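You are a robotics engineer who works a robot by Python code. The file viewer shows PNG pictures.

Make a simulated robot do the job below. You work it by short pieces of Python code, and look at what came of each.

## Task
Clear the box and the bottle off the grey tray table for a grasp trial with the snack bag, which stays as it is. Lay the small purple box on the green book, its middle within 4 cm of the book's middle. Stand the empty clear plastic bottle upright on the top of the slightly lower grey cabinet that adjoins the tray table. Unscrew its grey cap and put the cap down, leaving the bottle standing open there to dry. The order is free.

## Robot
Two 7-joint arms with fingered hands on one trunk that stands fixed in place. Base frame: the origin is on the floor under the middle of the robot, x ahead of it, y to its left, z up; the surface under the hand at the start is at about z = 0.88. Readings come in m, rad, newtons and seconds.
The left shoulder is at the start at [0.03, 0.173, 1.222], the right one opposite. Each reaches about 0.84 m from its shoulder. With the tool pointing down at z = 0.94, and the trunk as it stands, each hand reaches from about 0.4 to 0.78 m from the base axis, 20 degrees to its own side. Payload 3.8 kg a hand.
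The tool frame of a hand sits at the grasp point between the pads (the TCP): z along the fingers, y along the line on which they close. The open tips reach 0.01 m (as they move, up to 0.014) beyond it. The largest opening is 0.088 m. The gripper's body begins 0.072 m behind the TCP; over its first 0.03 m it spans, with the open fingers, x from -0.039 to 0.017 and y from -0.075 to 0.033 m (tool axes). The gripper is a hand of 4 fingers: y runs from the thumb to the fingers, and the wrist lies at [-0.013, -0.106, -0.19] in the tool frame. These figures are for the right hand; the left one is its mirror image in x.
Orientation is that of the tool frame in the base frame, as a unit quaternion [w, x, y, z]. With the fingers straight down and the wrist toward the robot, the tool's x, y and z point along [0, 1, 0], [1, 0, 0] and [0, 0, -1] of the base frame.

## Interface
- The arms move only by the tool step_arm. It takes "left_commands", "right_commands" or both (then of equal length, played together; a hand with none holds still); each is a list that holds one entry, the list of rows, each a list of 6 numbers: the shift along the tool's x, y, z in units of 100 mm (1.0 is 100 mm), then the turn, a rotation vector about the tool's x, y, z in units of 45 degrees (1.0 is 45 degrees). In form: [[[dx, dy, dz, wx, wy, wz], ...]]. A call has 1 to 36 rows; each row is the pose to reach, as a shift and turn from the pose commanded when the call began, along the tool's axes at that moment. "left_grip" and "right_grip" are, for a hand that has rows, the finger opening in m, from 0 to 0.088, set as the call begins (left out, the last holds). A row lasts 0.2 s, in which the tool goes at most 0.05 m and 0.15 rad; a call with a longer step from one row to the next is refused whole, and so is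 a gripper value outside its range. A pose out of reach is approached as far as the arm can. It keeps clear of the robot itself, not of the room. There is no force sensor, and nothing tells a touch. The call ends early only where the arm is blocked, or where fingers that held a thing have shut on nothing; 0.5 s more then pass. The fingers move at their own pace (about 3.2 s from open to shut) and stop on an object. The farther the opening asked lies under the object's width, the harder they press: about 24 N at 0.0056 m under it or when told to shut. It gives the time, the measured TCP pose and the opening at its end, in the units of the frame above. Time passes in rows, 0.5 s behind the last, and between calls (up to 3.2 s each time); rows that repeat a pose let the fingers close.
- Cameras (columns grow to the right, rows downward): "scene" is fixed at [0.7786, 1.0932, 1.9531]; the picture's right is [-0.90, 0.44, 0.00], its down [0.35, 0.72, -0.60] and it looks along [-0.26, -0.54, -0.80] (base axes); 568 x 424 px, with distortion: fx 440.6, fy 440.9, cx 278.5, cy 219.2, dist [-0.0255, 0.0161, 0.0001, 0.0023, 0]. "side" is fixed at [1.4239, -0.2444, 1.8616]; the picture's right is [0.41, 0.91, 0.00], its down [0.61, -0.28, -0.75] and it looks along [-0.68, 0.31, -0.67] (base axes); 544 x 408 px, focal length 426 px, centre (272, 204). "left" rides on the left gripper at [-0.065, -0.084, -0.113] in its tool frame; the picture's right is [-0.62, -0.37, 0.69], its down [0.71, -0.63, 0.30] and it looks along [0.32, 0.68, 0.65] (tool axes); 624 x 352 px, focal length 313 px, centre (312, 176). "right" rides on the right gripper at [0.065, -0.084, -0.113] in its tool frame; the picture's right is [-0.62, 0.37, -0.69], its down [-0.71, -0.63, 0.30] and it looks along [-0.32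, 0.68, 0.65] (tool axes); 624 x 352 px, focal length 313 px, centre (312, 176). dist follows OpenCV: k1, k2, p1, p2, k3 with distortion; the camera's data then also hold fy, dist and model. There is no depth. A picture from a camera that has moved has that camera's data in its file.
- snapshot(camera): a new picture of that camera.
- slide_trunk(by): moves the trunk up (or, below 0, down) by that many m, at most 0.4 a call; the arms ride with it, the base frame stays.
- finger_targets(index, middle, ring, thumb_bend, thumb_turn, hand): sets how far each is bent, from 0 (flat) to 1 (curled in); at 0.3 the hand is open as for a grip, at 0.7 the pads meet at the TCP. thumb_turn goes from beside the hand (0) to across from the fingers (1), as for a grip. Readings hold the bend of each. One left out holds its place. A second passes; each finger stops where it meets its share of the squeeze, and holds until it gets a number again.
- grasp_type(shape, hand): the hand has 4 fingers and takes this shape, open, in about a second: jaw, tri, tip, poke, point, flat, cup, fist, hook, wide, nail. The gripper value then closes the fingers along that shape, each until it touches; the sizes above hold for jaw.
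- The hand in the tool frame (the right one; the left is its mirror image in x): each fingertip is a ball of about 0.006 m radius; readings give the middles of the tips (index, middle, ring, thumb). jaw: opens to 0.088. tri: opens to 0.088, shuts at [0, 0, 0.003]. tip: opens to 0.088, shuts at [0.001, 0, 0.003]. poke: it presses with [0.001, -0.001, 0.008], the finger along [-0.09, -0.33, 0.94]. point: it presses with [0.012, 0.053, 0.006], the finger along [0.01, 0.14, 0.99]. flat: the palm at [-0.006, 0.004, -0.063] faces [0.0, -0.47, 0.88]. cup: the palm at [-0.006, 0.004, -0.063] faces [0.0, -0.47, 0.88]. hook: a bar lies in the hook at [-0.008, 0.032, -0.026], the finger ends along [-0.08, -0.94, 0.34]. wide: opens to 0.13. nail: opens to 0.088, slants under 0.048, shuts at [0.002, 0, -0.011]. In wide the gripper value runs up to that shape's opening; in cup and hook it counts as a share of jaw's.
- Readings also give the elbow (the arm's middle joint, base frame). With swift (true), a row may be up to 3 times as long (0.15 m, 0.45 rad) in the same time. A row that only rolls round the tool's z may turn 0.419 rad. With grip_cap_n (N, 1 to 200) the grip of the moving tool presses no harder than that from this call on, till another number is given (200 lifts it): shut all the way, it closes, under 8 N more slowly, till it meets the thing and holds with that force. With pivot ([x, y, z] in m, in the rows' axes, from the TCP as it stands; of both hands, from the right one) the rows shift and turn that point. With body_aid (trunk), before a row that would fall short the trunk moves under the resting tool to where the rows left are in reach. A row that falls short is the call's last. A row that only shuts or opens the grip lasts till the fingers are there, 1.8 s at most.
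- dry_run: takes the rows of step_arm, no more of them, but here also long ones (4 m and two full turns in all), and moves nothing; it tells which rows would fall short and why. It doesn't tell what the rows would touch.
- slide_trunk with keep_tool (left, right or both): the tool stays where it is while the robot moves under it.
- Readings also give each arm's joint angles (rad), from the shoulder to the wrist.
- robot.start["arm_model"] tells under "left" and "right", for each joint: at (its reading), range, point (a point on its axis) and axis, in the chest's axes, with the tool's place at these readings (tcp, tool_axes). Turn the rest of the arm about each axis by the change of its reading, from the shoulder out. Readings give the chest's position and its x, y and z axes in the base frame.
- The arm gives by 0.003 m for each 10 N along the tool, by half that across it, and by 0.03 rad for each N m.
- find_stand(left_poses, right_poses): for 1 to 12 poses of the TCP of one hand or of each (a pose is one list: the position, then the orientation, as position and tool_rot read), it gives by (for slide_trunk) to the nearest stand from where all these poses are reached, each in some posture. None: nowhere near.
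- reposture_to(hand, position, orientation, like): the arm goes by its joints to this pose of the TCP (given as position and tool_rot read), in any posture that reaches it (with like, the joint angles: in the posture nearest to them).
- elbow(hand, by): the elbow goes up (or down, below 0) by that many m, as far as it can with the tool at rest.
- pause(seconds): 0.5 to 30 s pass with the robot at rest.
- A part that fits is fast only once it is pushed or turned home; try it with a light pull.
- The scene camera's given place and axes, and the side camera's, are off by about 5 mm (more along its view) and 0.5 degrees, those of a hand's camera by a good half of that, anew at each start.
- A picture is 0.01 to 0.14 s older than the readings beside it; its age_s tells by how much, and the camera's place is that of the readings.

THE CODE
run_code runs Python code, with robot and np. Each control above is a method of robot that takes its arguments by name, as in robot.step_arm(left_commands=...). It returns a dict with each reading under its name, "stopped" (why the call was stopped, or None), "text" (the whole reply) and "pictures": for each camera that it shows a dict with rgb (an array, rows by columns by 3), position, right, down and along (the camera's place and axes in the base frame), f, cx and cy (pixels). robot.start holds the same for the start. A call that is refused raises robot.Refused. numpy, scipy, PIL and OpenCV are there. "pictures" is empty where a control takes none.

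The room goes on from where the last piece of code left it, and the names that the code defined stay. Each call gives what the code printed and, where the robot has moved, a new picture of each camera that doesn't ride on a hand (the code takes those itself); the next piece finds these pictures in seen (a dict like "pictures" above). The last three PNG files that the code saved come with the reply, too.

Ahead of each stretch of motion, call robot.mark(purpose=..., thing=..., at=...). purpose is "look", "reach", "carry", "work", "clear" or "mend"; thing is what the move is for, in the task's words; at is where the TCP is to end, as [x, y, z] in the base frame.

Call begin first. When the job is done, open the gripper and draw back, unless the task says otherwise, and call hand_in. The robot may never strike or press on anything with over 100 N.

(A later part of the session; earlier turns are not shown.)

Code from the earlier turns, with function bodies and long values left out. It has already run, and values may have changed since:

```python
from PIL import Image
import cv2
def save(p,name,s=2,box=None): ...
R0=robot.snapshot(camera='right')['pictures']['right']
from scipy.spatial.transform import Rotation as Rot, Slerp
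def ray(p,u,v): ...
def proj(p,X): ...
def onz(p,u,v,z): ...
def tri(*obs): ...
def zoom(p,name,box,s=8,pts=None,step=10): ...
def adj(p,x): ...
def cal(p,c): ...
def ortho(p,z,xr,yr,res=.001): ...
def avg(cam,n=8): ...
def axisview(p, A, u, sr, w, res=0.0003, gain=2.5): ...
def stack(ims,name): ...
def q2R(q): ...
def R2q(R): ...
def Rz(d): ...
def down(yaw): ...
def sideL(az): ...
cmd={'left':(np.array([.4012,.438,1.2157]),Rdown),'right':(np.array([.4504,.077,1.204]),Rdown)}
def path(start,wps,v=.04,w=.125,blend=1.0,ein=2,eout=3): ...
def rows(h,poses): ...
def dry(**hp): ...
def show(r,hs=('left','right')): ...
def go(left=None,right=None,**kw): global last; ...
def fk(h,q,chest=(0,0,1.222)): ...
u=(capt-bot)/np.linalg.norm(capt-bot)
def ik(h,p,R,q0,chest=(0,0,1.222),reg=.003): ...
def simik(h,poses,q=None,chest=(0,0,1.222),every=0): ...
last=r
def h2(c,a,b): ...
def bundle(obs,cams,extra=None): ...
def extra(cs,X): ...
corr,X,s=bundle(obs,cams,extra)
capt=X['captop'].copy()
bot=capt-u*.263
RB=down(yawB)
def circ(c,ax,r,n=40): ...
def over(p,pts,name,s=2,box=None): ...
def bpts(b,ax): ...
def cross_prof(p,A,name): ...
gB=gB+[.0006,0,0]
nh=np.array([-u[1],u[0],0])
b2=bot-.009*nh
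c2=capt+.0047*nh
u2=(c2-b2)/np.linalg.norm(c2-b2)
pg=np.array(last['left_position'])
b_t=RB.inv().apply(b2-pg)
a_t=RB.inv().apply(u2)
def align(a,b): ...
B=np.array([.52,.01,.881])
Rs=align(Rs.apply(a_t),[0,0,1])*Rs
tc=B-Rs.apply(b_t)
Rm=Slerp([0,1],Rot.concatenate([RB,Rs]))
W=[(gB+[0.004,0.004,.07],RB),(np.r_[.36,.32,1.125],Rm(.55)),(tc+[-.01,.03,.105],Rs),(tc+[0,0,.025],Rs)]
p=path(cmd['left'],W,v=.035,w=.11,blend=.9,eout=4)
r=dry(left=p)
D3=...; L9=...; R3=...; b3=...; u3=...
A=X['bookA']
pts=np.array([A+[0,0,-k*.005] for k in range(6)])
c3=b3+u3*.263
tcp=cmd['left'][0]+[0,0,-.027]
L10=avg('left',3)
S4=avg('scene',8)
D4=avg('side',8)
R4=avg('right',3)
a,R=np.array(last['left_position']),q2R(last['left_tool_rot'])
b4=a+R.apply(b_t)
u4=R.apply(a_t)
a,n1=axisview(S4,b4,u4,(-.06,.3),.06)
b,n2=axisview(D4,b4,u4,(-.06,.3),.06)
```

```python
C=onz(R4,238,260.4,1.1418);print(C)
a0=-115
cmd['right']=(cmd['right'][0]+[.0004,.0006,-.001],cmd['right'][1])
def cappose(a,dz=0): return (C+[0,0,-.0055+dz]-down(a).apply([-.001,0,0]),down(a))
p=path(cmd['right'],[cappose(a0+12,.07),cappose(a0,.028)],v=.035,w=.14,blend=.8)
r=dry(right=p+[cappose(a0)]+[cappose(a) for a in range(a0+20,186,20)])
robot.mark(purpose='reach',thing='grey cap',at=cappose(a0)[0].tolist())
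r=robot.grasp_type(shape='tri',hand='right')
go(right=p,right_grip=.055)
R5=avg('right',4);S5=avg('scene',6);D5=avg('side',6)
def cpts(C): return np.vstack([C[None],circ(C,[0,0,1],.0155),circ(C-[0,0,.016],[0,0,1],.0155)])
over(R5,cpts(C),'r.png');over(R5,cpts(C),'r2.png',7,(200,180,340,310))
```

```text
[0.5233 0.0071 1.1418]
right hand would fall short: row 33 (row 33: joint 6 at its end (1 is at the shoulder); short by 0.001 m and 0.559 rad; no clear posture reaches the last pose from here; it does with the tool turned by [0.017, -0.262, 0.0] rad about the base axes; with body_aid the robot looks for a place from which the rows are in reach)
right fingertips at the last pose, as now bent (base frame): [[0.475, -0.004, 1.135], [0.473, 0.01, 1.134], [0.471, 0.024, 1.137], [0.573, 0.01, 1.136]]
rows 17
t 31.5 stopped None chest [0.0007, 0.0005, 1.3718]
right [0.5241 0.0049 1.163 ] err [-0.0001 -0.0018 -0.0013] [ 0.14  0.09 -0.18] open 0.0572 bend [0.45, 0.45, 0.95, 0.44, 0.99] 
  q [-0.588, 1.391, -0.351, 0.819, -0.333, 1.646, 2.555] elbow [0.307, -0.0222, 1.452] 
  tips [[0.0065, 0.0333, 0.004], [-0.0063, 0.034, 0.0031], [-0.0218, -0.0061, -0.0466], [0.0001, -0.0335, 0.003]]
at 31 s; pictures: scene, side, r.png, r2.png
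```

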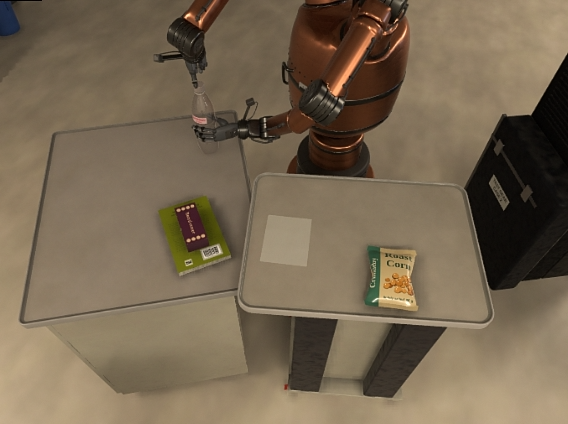

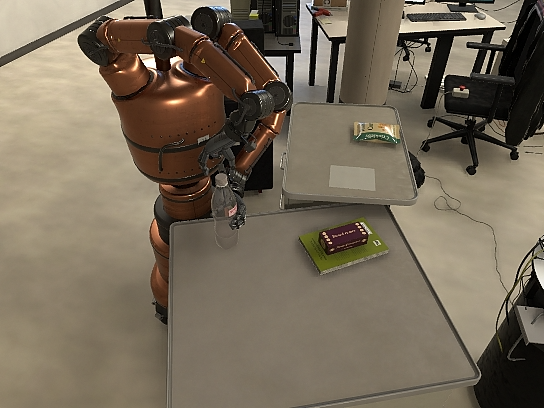

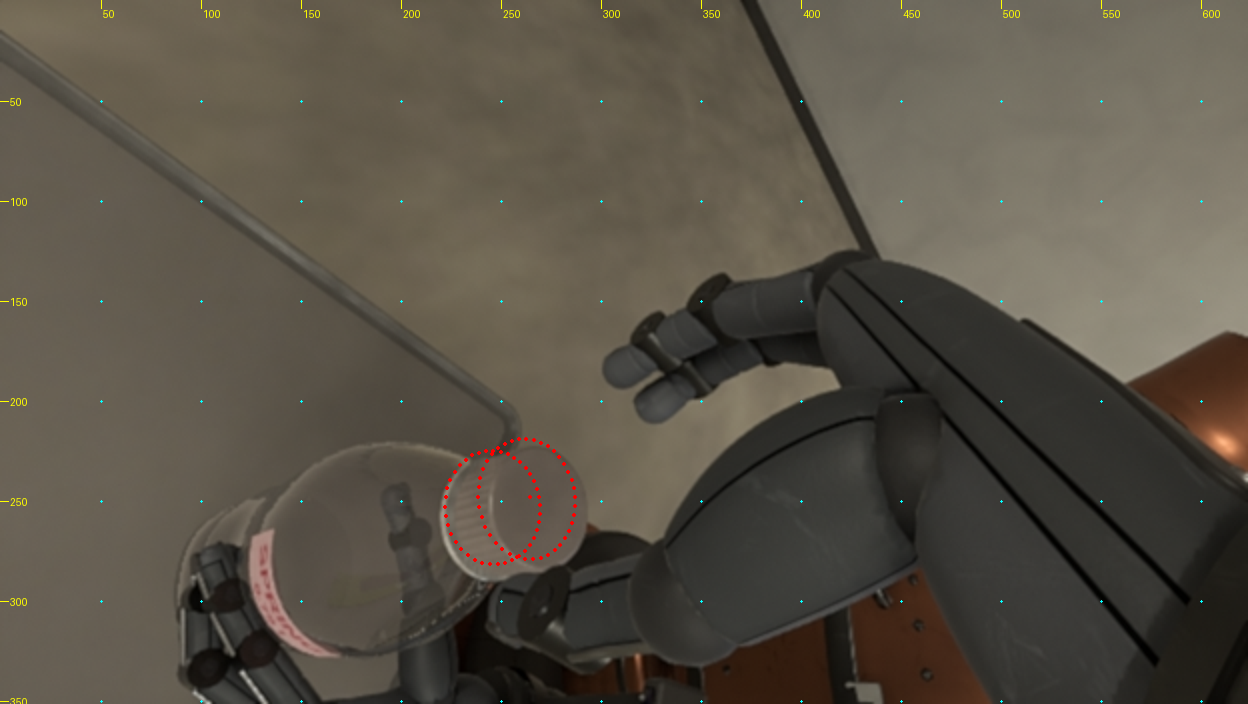

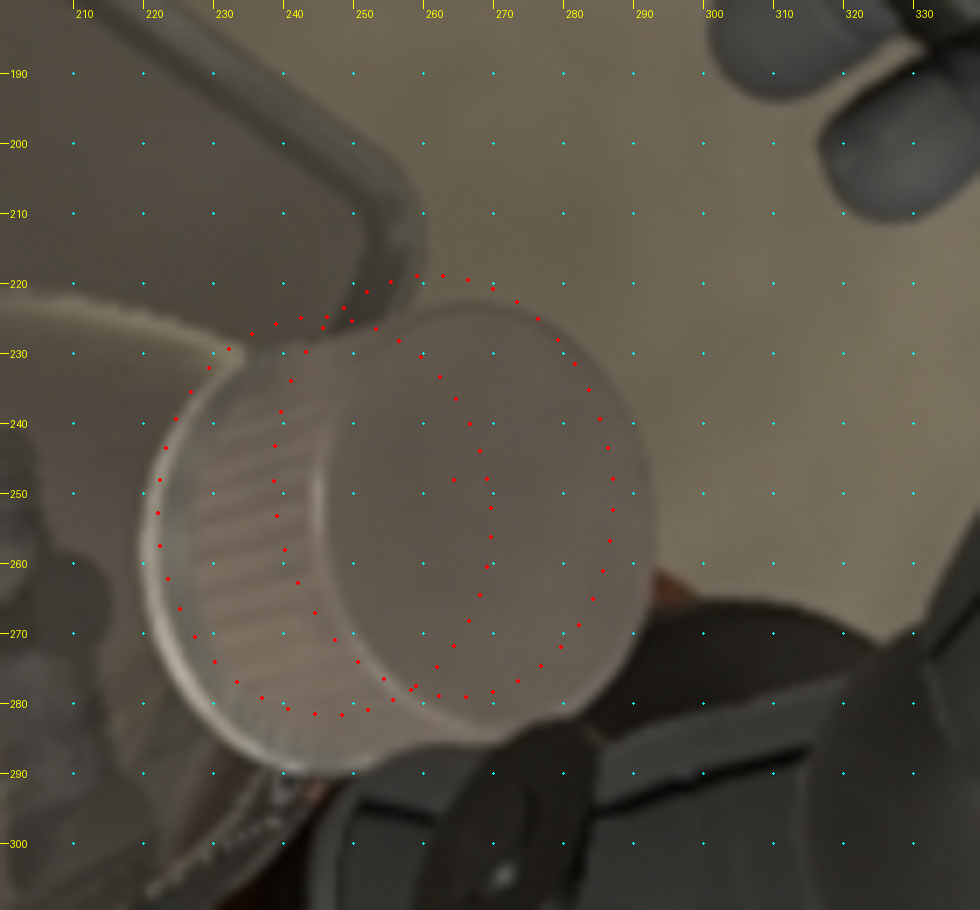

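```python
def tips(r,h): return np.array(r[h+'_position'])+q2R(r[h+'_tool_rot']).apply(r[h+'_fingertips'])
print(proj(R5,tips(last,'right')),proj(R5['raw'],tips(last,'right'))-.5)
print(proj(cal(R0,'R'),tips(robot.start,'right')),proj(R0,tips(robot.start,'right'))-.5)
Rt=q2R(last['right_tool_rot']);print('cam in tool',Rt.inv().apply(R5['raw']['position']-last['right_position']))
print('cam in tool0',q2R(robot.start['right_tool_rot']).inv().apply(R0['position']-robot.start['right_position']))
print(tri((R4,238.3,260.3),(R5,270.3,252.5)),tri((R4['raw'],238.8,260.8),(R5['raw'],270.8,253)))
for z in (1.141,1.143,1.145): print(onz(R5,270.3,252.5,z),onz(R5['raw'],270.8,253,z))
over(R5,tips(last,'right'),'r.png',8,(235,160,350,320));
over(D5,np.vstack([tips(last,'right'),C]),'a.png',14,(195,135,250,195));over(S5,np.vstack([tips(last,'right'),C]),'b.png',14,(170,50,225,110))
```

```text
[[302.5391 184.4252]
 [318.237  199.0321]
 [395.7269 263.1819]
 [251.582  299.1963]] [[306.5805 181.1525]
 [322.1245 195.783 ]
 [400.7004 258.1825]
 [257.0952 294.1159]]
[[320.6601 167.3016]
 [334.5851 183.242 ]
 [349.9386 198.6181]
 [239.2073 334.985 ]] [[324.4269 164.2973]
 [338.1986 180.2694]
 [353.4663 195.6202]
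 [245.3557 329.1039]]
cam in tool [ 0.0637 -0.0834 -0.1132]
cam in tool0 [ 0.0648 -0.0846 -0.1115]
(array([0.5217, 0.0091, 1.1457]), [0.0006, 0.0006]) (array([0.5205, 0.0093, 1.1409]), [0.0015, 0.0015])
[0.5186 0.0082 1.141 ] [0.521  0.0108 1.141 ]
[0.52   0.0089 1.143 ] [0.5224 0.0115 1.143 ]
[0.5214 0.0095 1.145 ] [0.5239 0.0121 1.145 ]
at 31 s; pictures: r.png, a.png, b.png
```

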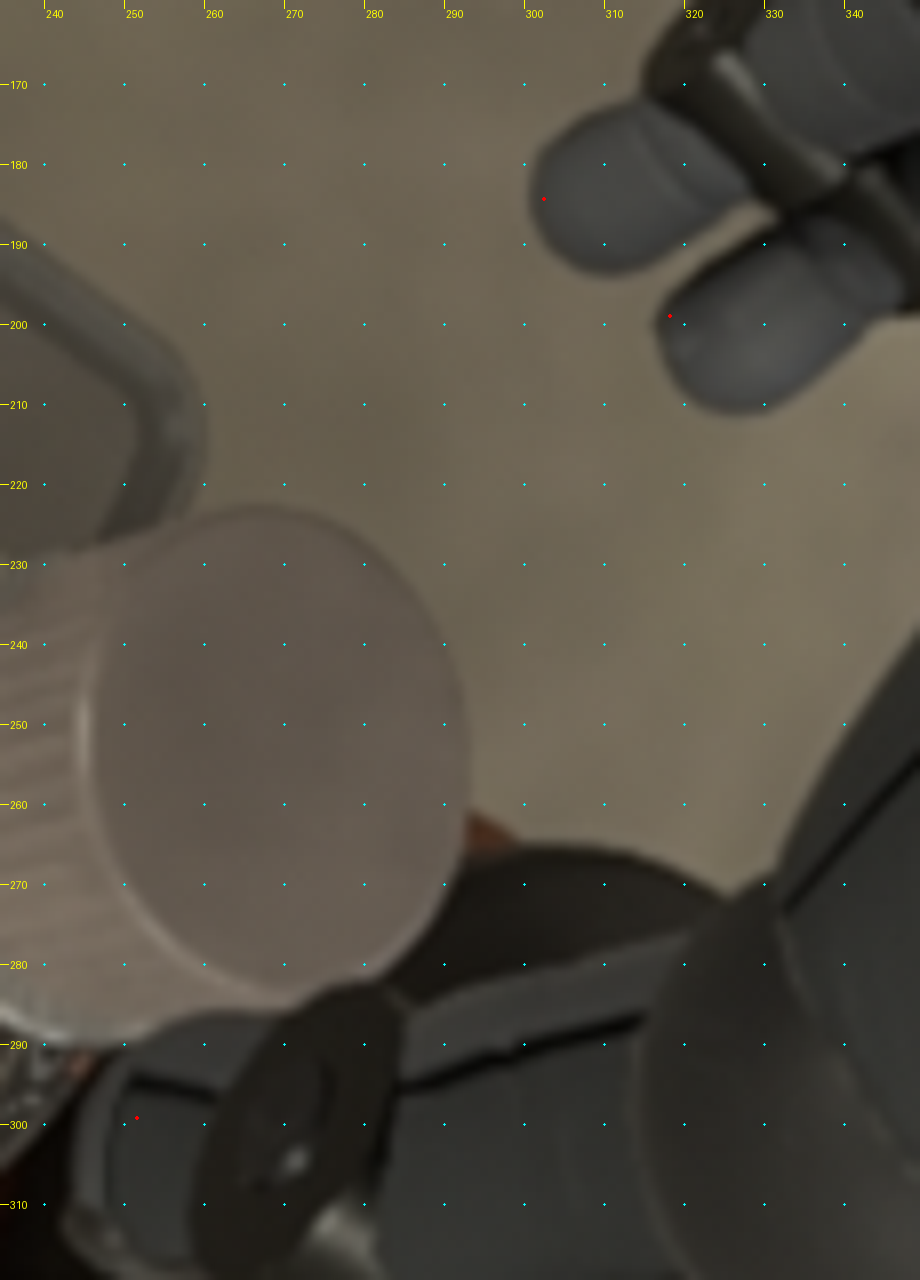

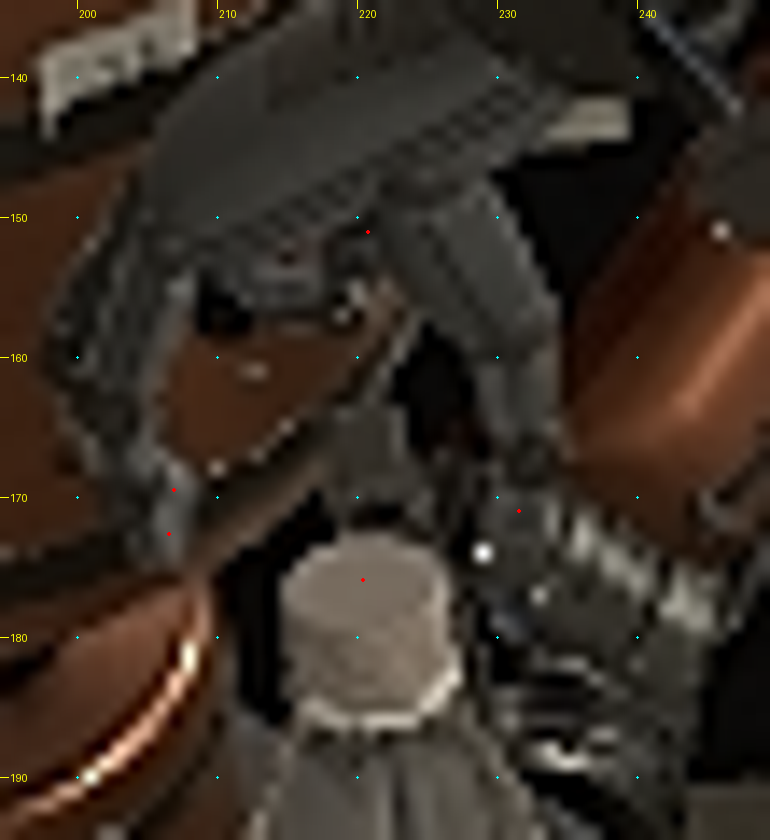

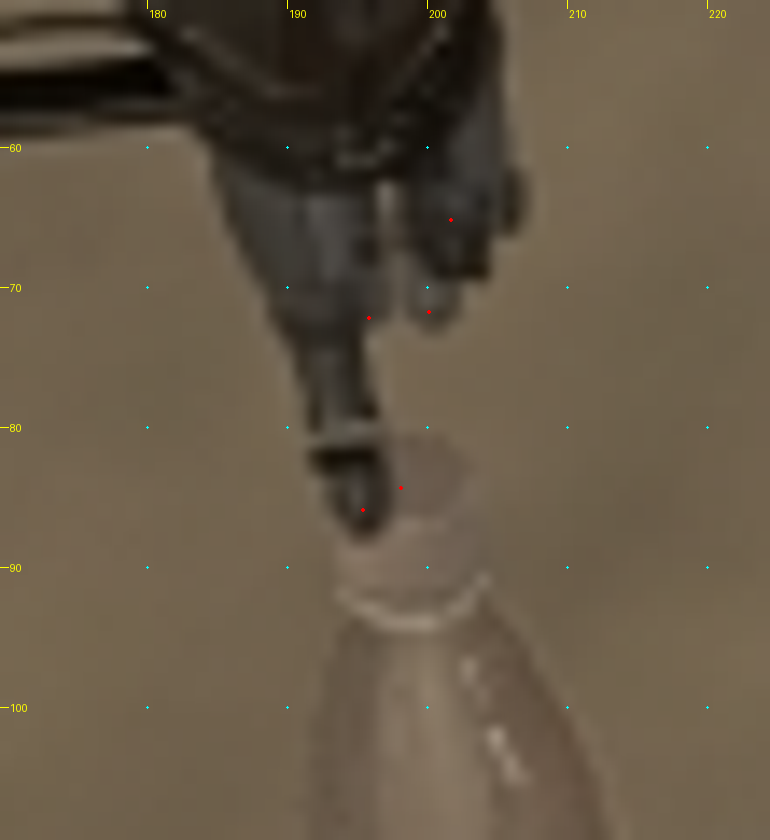

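```python
C=np.array([.5221,.0092,1.144])
def cappose(a,dz=0): return (C+[0,0,-.0055+dz],down(a))
robot.mark(purpose='reach',thing='grey cap',at=cappose(a0)[0].tolist())
go(right=path(cmd['right'],[cappose(a0)],v=.012,ein=1,eout=2),right_grip=.044)
R6=avg('right',4);S6=avg('scene',6);D6=avg('side',6)
def look(R_,S_,D_):
    P=np.vstack([tips(last,'right')[[0,1,3]],C])
    over(R_,P,'r.png',6,(200,150,380,320))
    over(D_,P,'a.png',12,(195,150,250,205));over(S_,P,'b.png',12,(170,58,225,113))
    a=Image.open('a.png');b=Image.open('b.png');im=Image.new('RGB',(a.width+b.width,a.height));im.paste(a,(0,0));im.paste(b,(a.width,0));im.save('c.png')
    import os;os.remove('a.png');os.remove('b.png')
look(R6,S6,D6)
```

```text
rows 4
t 32.7 stopped None chest [0.0006, 0.0005, 1.3718]
right [0.5226 0.0099 1.1378] err [ 0.0005  0.0007 -0.0007] [ 0.16  0.2  -0.07] open 0.0426 bend [0.5, 0.5, 0.95, 0.51, 1.0] 
  q [-0.578, 1.442, -0.349, 0.799, -0.328, 1.616, 2.569] elbow [0.3087, -0.0188, 1.4354] 
  tips [[0.007, 0.0279, 0.0033], [-0.0069, 0.0284, 0.0034], [-0.0218, -0.0061, -0.0466], [0.0004, -0.0278, 0.003]]
at 33 s; pictures: scene, side, r.png, c.png
```

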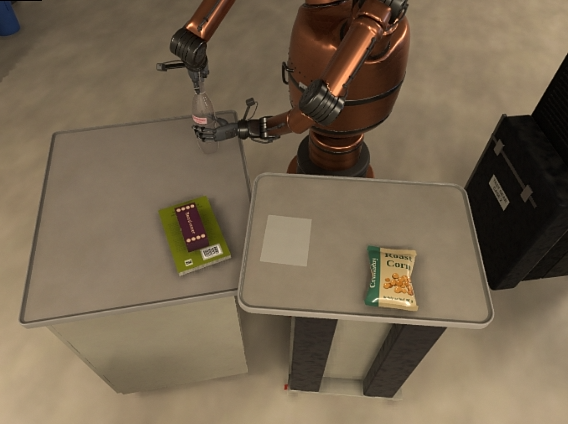

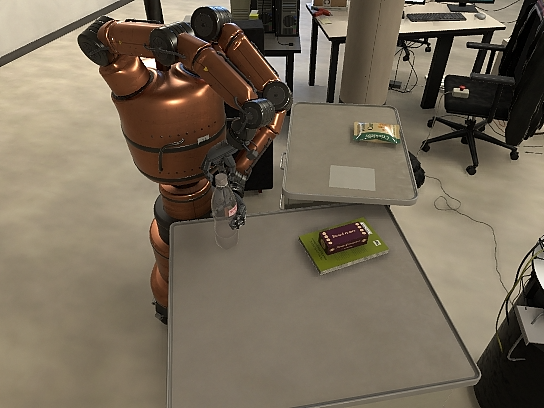

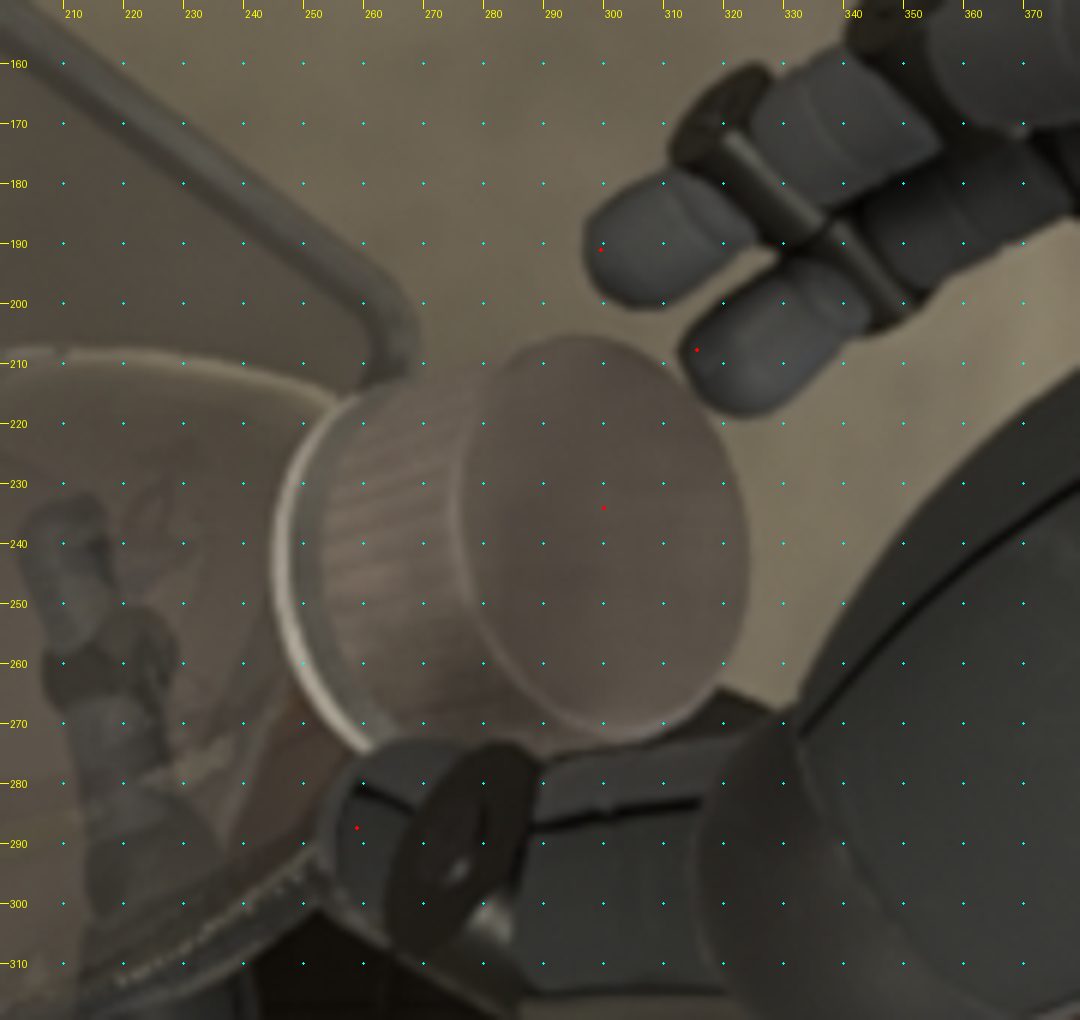

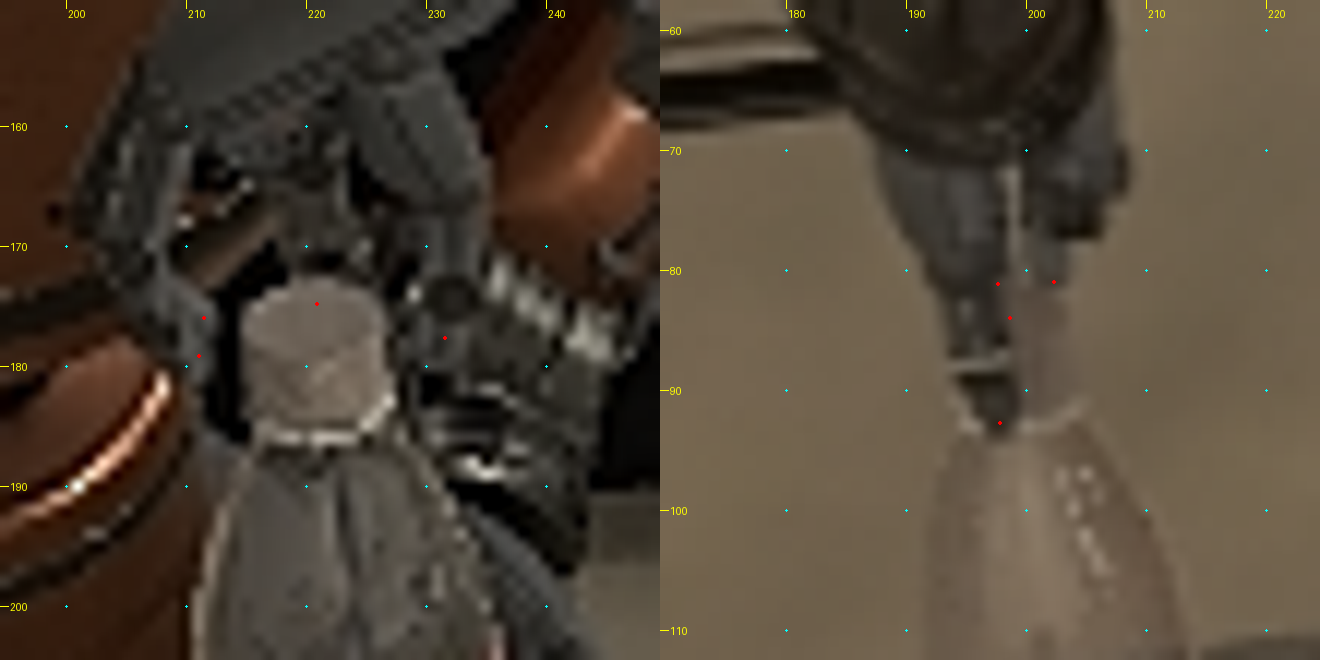

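```python
C=C+[-.0008,0,-.0015]
go(right=[cappose(a0)]*3,right_grip=0.0,grip_cap_n=24)
show(last,['left'])
R7=avg('right',4);S7=avg('scene',6);D7=avg('side',6);L11=avg('left',3);look(R7,S7,D7);save(L11,'l.png',2)
```

```text
rows 3
t 33.8 stopped None chest [0.0005, 0.0005, 1.3718]
right [0.5214 0.0083 1.137 ] err [ 0.0001 -0.0009  0.    ] [ 0.16  0.2  -0.07] open 0.0263 bend [0.59, 0.61, 0.95, 0.55, 1.0] 
  q [-0.579, 1.438, -0.349, 0.813, -0.328, 1.607, 2.573] elbow [0.3071, -0.0184, 1.44] 
  tips [[0.0072, 0.0171, 0.0043], [-0.0073, 0.0155, 0.0046], [-0.0218, -0.0061, -0.0466], [0.0002, -0.0241, 0.0033]]
t 33.8 stopped None chest [0.0005, 0.0005, 1.3718]
left [0.5292 0.0024 0.9941] err [ 0.0004 -0.0002  0.0009] [ 0.11  0.09 -0.04] open 0.0679 bend [0.38, 0.47, 0.46, 0.38, 0.99] 
  q [0.681, 1.859, 0.435, 1.48, -1.014, -1.216, 0.801] elbow [0.272, 0.3004, 1.1977] 
  tips [[-0.0049, 0.0398, 0.0052], [0.0091, 0.0311, 0.0043], [0.023, 0.0332, 0.0013], [-0.0004, -0.0364, 0.003]]
at 34 s; pictures: scene, side, r.png, c.png, l.png
```

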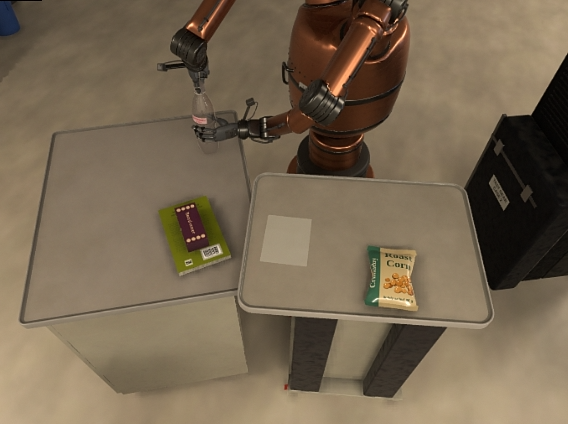

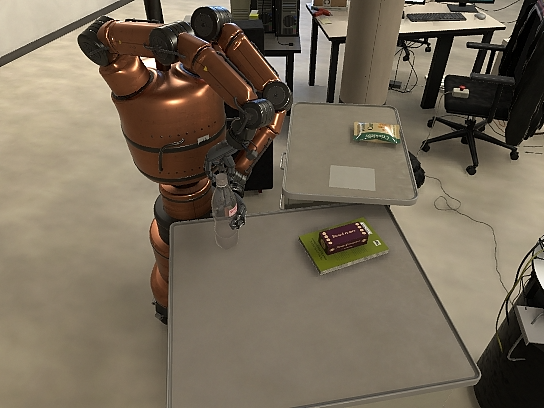

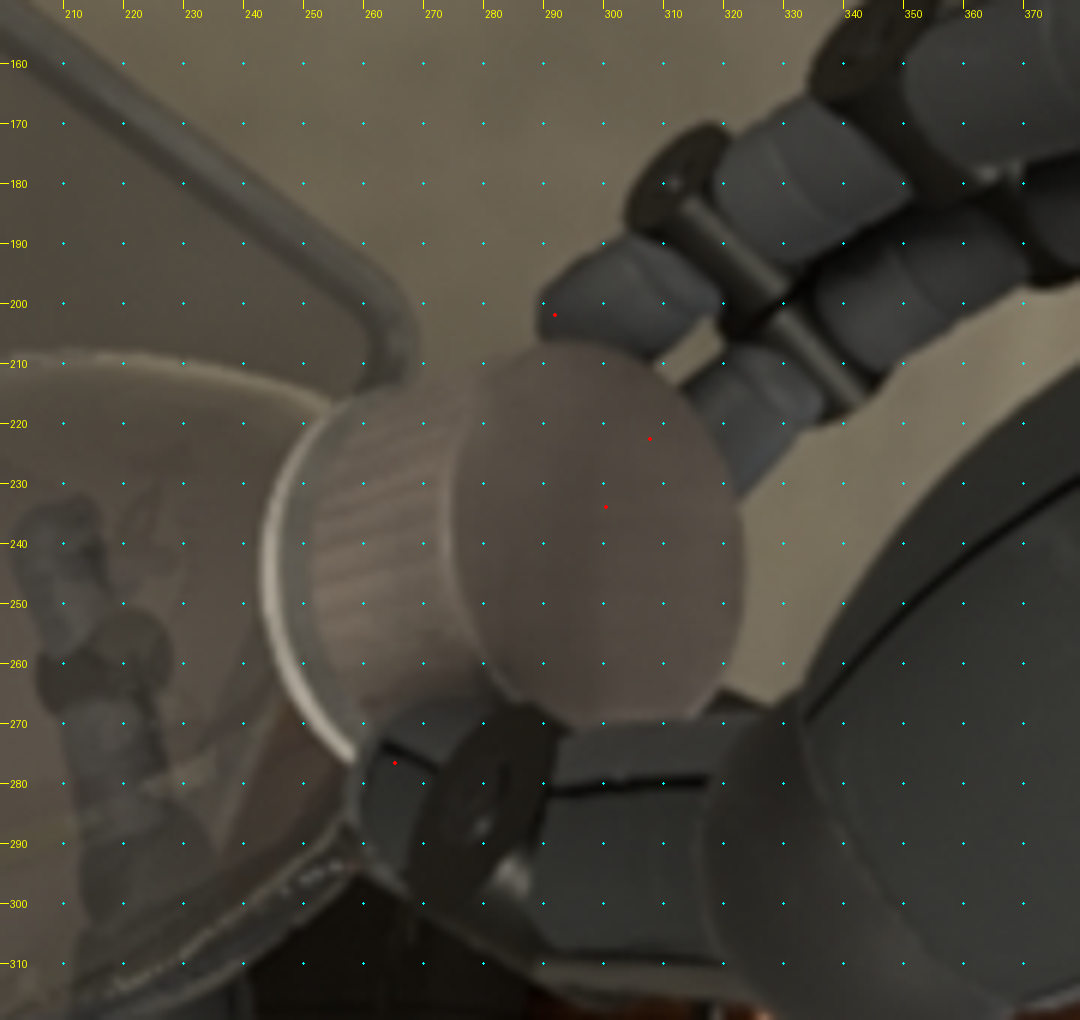

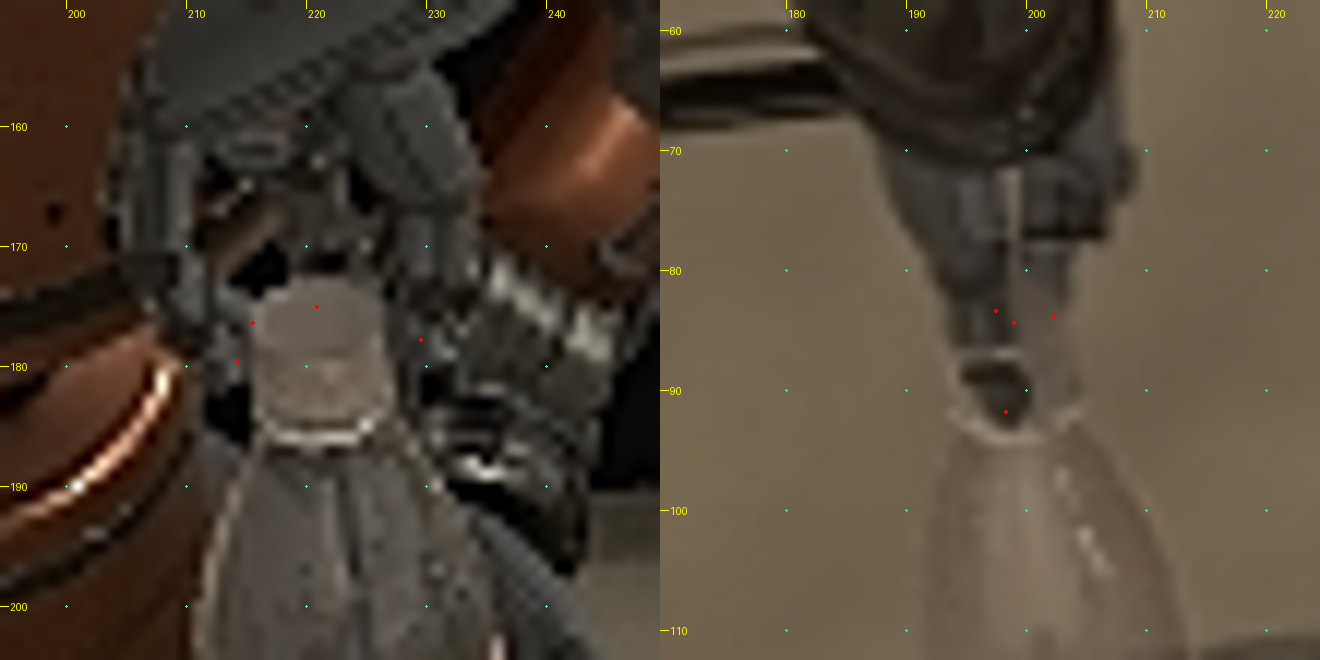

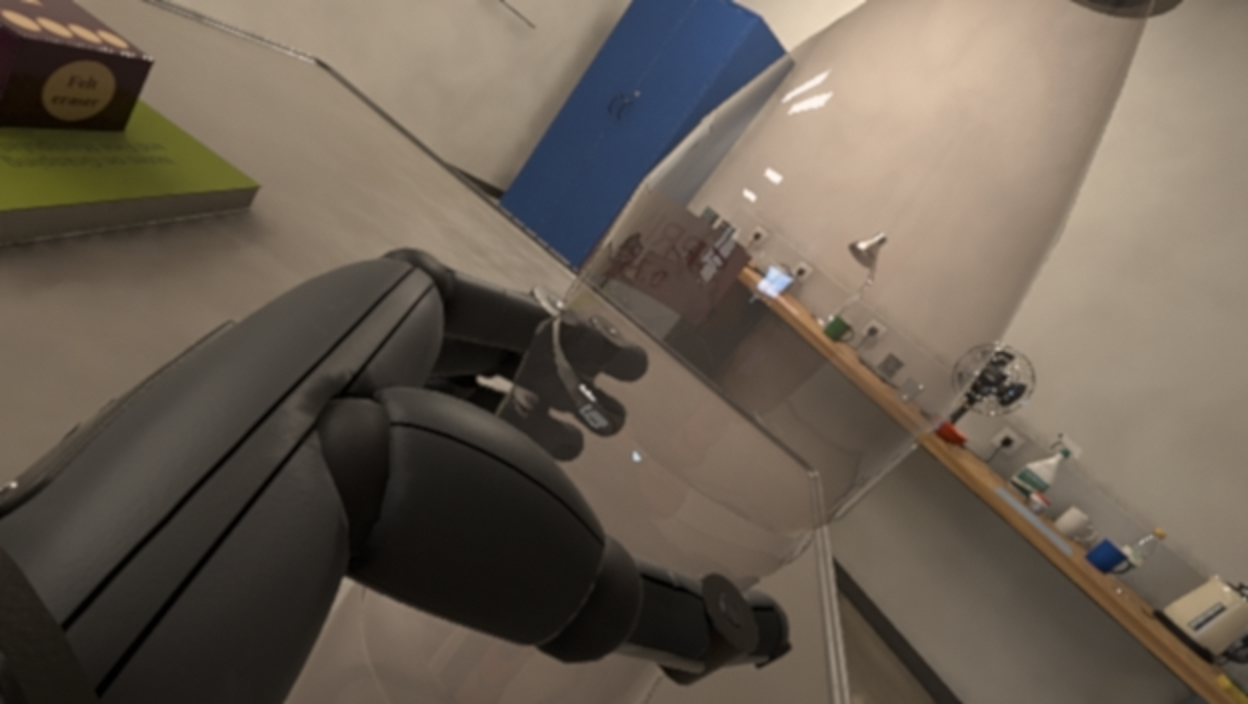

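```python
ct=np.array([.001,-.003,0]);Cx=cmd['right'][0]+cmd['right'][1].apply(ct);print(Cx)
def turnpose(a,dz=0): return (Cx+[0,0,dz+.0025*(a-a0)/360]-down(a).apply(ct),down(a))
dry(right=[turnpose(a) for a in range(a0+10,186,10)])
robot.mark(purpose='work',thing='grey cap',at=turnpose(165)[0].tolist())
go(right=[turnpose(a0+d) for d in (2,6,12,19,27,35,43,51,59,67,75,82,87,90)])
show(last,['left'])
R8=avg('right',4);S8=avg('scene',6);D8=avg('side',6);L12=avg('left',3);look(R8,S8,D8);save(L12,'l.png',2)
```

```text
[0.5235 0.0115 1.137 ]
right hand would fall short: row 18, 19, 20, 21, 22, 23, 24, 25, 26, 27, 28, 29, 30 (row 18: joint 6 at its end (1 is at the shoulder); short by 0.002 m and 2.74 rad; no clear posture reaches the last pose from here; it does with the tool turned by [0.017, -0.262, 0.0] rad about the base axes; with body_aid the robot looks for a place from which the rows are in reach)
right fingertips at the last pose, as now bent (base frame): [[0.503, 0.003, 1.136], [0.505, 0.017, 1.136], [0.524, 0.033, 1.186], [0.544, 0.014, 1.137]]
rows 14
t 37.4 stopped None chest [0.0006, 0.0007, 1.3722]
right [0.5256 0.0094 1.1377] err [-0.0002  0.0001  0.0001] [-0.06  0.1  -0.16] open 0.0206 bend [0.6, 0.64, 1.0, 0.59, 1.0] 
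  q [-0.791, 1.066, -0.459, 1.752, -1.225, 0.454, 2.073] elbow [0.2506, -0.0278, 1.5644] 
  tips [[0.007, 0.0171, 0.0027], [-0.0076, 0.0139, 0.0018], [-0.0212, -0.0043, -0.0552], [-0.0002, -0.0201, 0.0014]]
t 37.4 stopped None chest [0.0006, 0.0007, 1.3722]
left [0.529  0.0024 0.9939] err [ 0.0002 -0.0002  0.0007] [-0.1   0.38 -0.04] open 0.0679 bend [0.39, 0.47, 0.46, 0.38, 0.99] 
  q [0.681, 1.859, 0.433, 1.482, -1.012, -1.215, 0.803] elbow [0.2752, 0.2958, 1.1955] 
  tips [[-0.0046, 0.039, 0.0052], [0.0091, 0.0311, 0.0043], [0.023, 0.0332, 0.0013], [-0.0004, -0.0364, 0.003]]
at 37 s; pictures: scene, side, r.png, c.png, l.png
```

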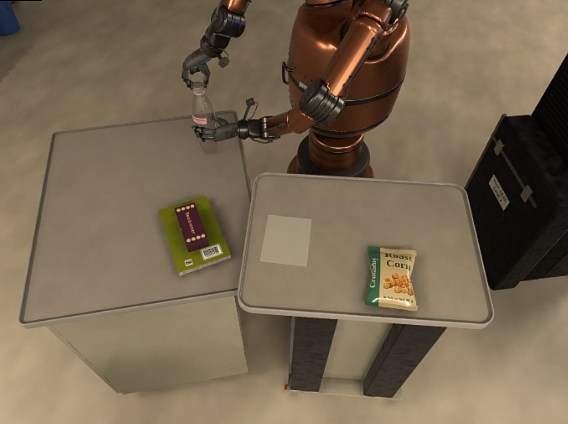

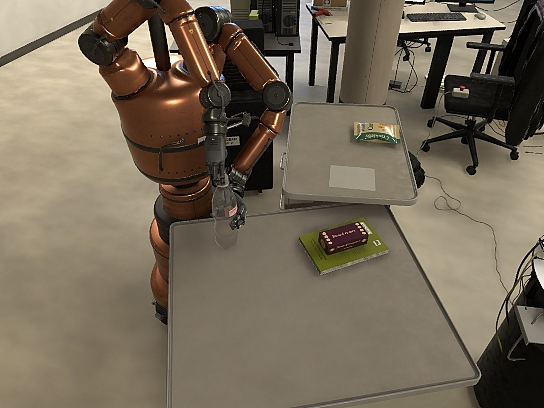

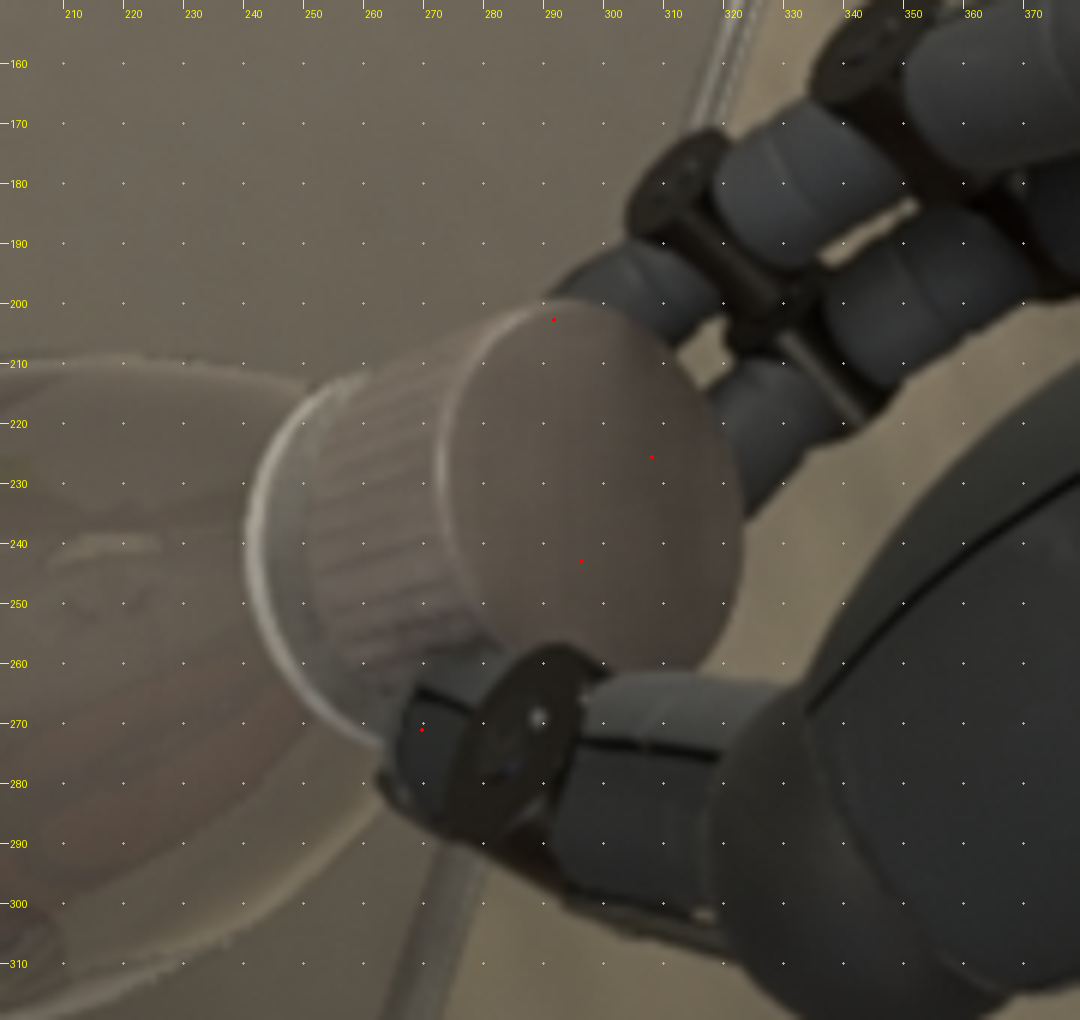

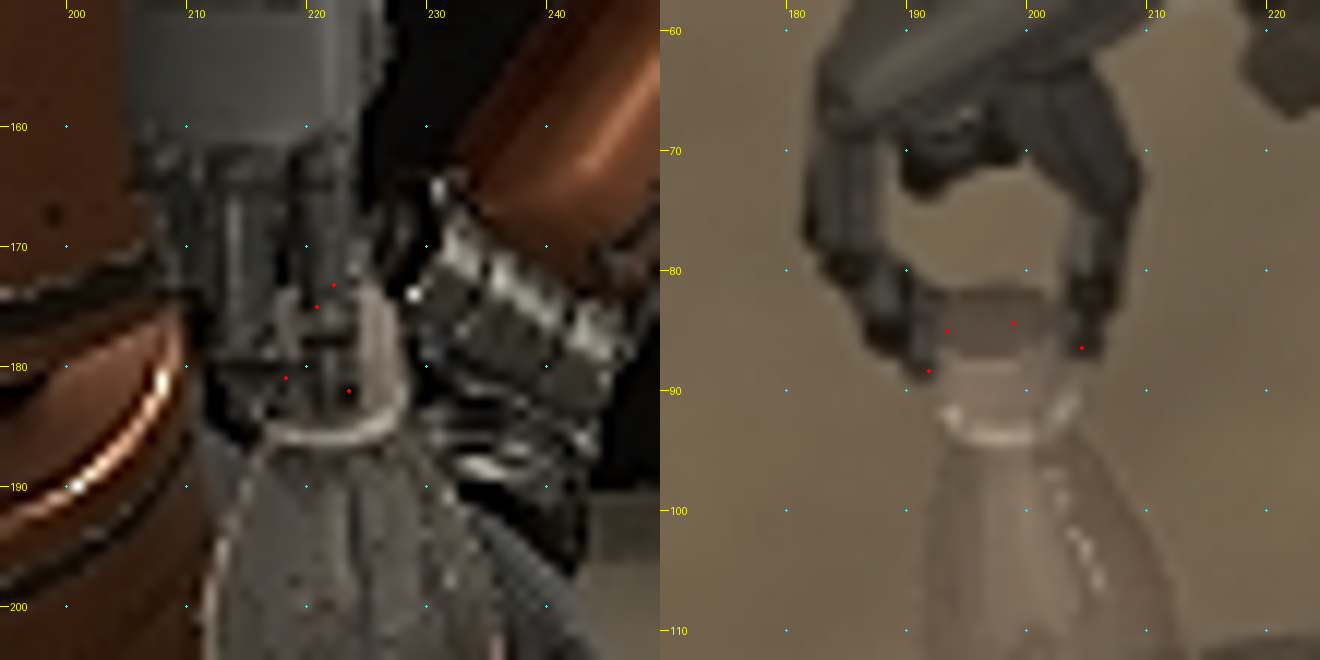

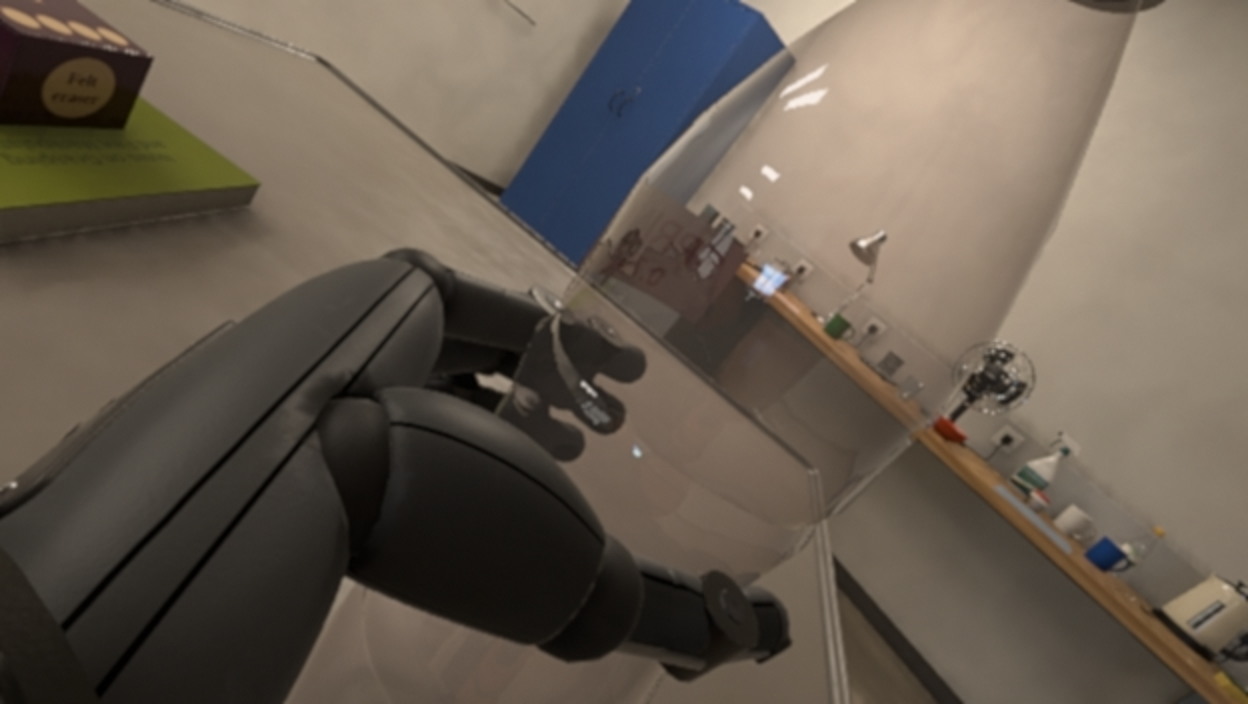

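```python
ct=np.array([.003,-.001,0]);Cx=np.array([.5226,.0103,1.137])
def turnpose(a,dz=0): return (Cx+[0,0,dz+.003*(a-a0)/360]-down(a).apply(ct),down(a))
angs=[-22,-16]+list(np.arange(-8,137,8))+[143,148,150]
p=[turnpose(a) for a in angs]
dry(right=p)
simik('right',p,chest=(0,0,1.372),every=3)
def rim(p_,name):
    a=np.asarray(p_['rgb'])[190:285,235:335].mean(2);a=cv2.resize(a,None,fx=7,fy=7,interpolation=cv2.INTER_CUBIC)
    a=a-cv2.GaussianBlur(a,(0,0),25);return Image.fromarray(np.clip(a*10+128,0,255).astype(np.uint8))
ims=[rim(R7,0),rim(R8,0)];im=Image.new('L',(1400,665));im.paste(ims[0],(0,0));im.paste(ims[1],(700,0));im.save('r.png')
```

```text
every row is in reach
right fingertips at the last pose, as now bent (base frame): [[0.505, 0.015, 1.137], [0.515, 0.027, 1.138], [0.537, 0.029, 1.195], [0.54, 0.003, 1.138]]
0 [0.522 0.007 1.138] q [-0.81  1.06 -0.49  1.79 -1.29  0.39  2.11] e 0.000 elb [ 0.25 -0.03  1.56] wr [0.42 0.04 1.33]
3 [0.524 0.007 1.138] q [-0.65  0.96 -0.38  1.87 -2.02  0.28  2.36] e 0.000 elb [ 0.26 -0.08  1.57] wr [ 0.42 -0.01  1.33]
6 [0.525 0.008 1.138] q [-0.34  0.89 -0.11  1.87 -2.51  0.2   2.26] e 0.000 elb [ 0.29 -0.15  1.57] wr [ 0.43 -0.05  1.33]
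9 [0.525 0.009 1.138] q [-0.1   0.9   0.1   1.78 -2.79 -0.04  2.03] e 0.000 elb [ 0.3  -0.21  1.55] wr [ 0.46 -0.08  1.33]
12 [0.526 0.01  1.139] q [-0.01  0.96  0.17  1.6  -2.84 -0.39  1.67] e 0.000 elb [ 0.31 -0.22  1.52] wr [ 0.5  -0.09  1.33]
15 [0.525 0.012 1.139] q [-0.06  1.06  0.1   1.36 -2.84 -0.79  1.37] e 0.000 elb [ 0.33 -0.2   1.5 ] wr [ 0.55 -0.09  1.33]
18 [0.525 0.013 1.139] q [-0.15  1.19 -0.02  1.07 -2.84 -1.18  1.09] e 0.000 elb [ 0.34 -0.16  1.47] wr [ 0.59 -0.07  1.33]
21 [0.524 0.013 1.139] q [-0.24  1.36 -0.16  0.76 -2.84 -1.53  0.82] e 0.000 elb [ 0.34 -0.12  1.43] wr [ 0.62 -0.04  1.33]
23 [0.523 0.013 1.139] q [-0.26  1.42 -0.2   0.65 -2.84 -1.64  0.74] e 0.000 elb [ 0.34 -0.11  1.41] wr [ 0.62 -0.03  1.33]
at 37 s; pictures: scene, side, r.png
```

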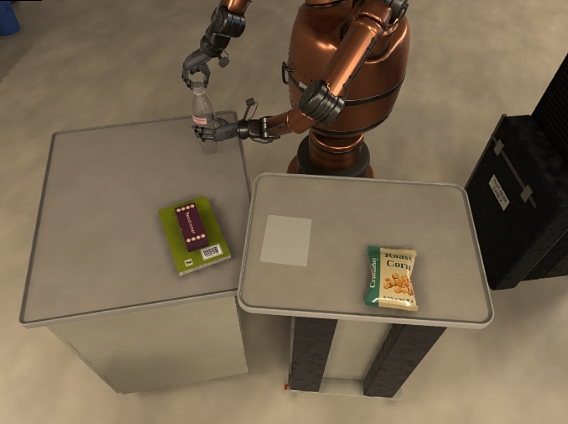

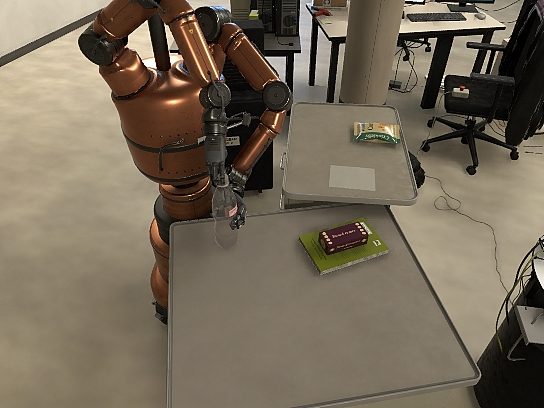

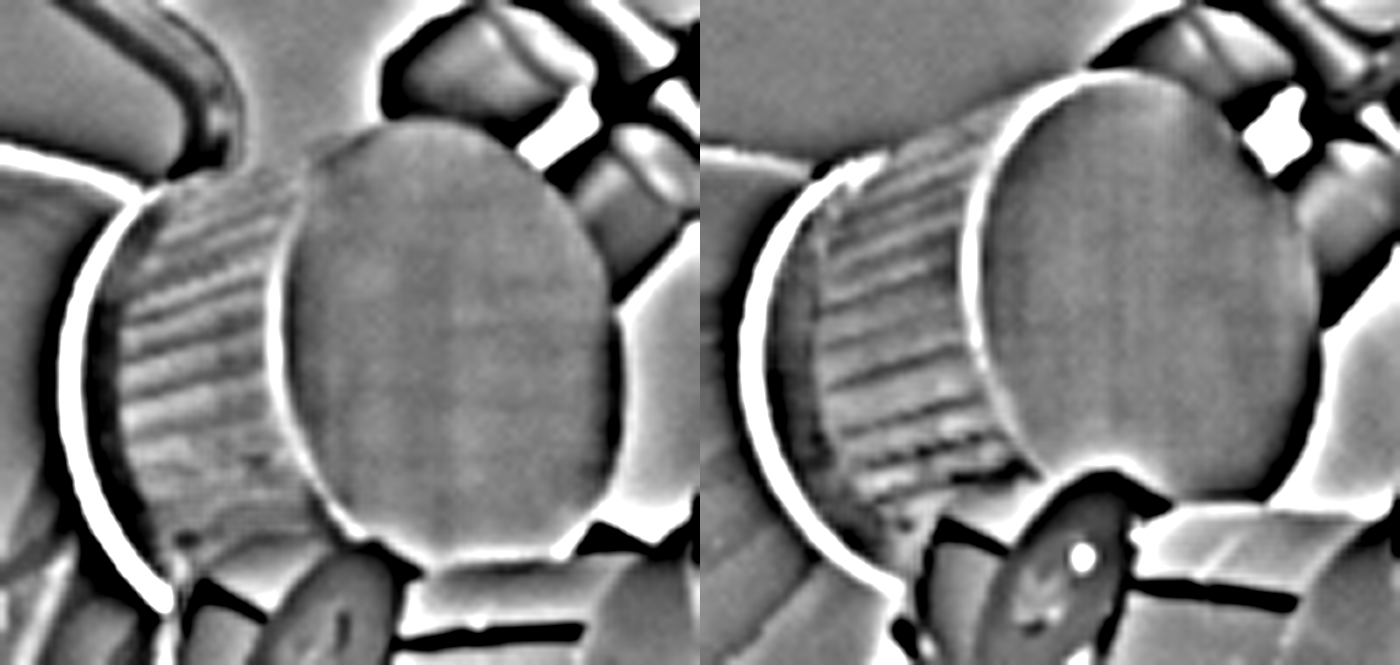

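```python
def turnpose(a,dz=0): return (Cx+[0,0,dz+.0035*(a-a0)/360]-down(a).apply(ct),down(a))
go(right=[turnpose(a) for a in angs])
show(last,['left'])
R9=avg('right',4);S9=avg('scene',6);D9=avg('side',6);L13=avg('left',3);look(R9,S9,D9);save(L13,'l.png',2)
```

```text
rows 24
t 42.8 stopped None chest [0.0009, 0.0004, 1.3722]
right [0.5245 0.0118 1.139 ] err [ 0.0013 -0.0016 -0.0006] [0.2  0.11 0.1 ] open 0.0206 bend [0.6, 0.63, 1.0, 0.57, 1.0] 
  q [-0.361, 1.45, -0.546, 0.649, -2.522, -1.689, 0.628] elbow [0.3388, -0.0841, 1.4141] 
  tips [[0.007, 0.0171, 0.0027], [-0.008, 0.0142, 0.0032], [-0.0212, -0.0043, -0.0552], [0.0004, -0.0193, 0.0023]]
t 42.8 stopped None chest [0.0009, 0.0004, 1.3722]
left [0.5292 0.002  0.9939] err [ 0.0004 -0.0006  0.0007] [-0.04 -0.02  0.02] open 0.0697 bend [0.37, 0.47, 0.46, 0.36, 0.99] 
  q [0.679, 1.861, 0.433, 1.478, -1.016, -1.22, 0.801] elbow [0.2711, 0.2959, 1.194] 
  tips [[-0.005, 0.0394, 0.0048], [0.0091, 0.0311, 0.0043], [0.0232, 0.032, 0.0007], [-0.0002, -0.0384, 0.0039]]
at 43 s; pictures: scene, side, r.png, c.png, l.png
```

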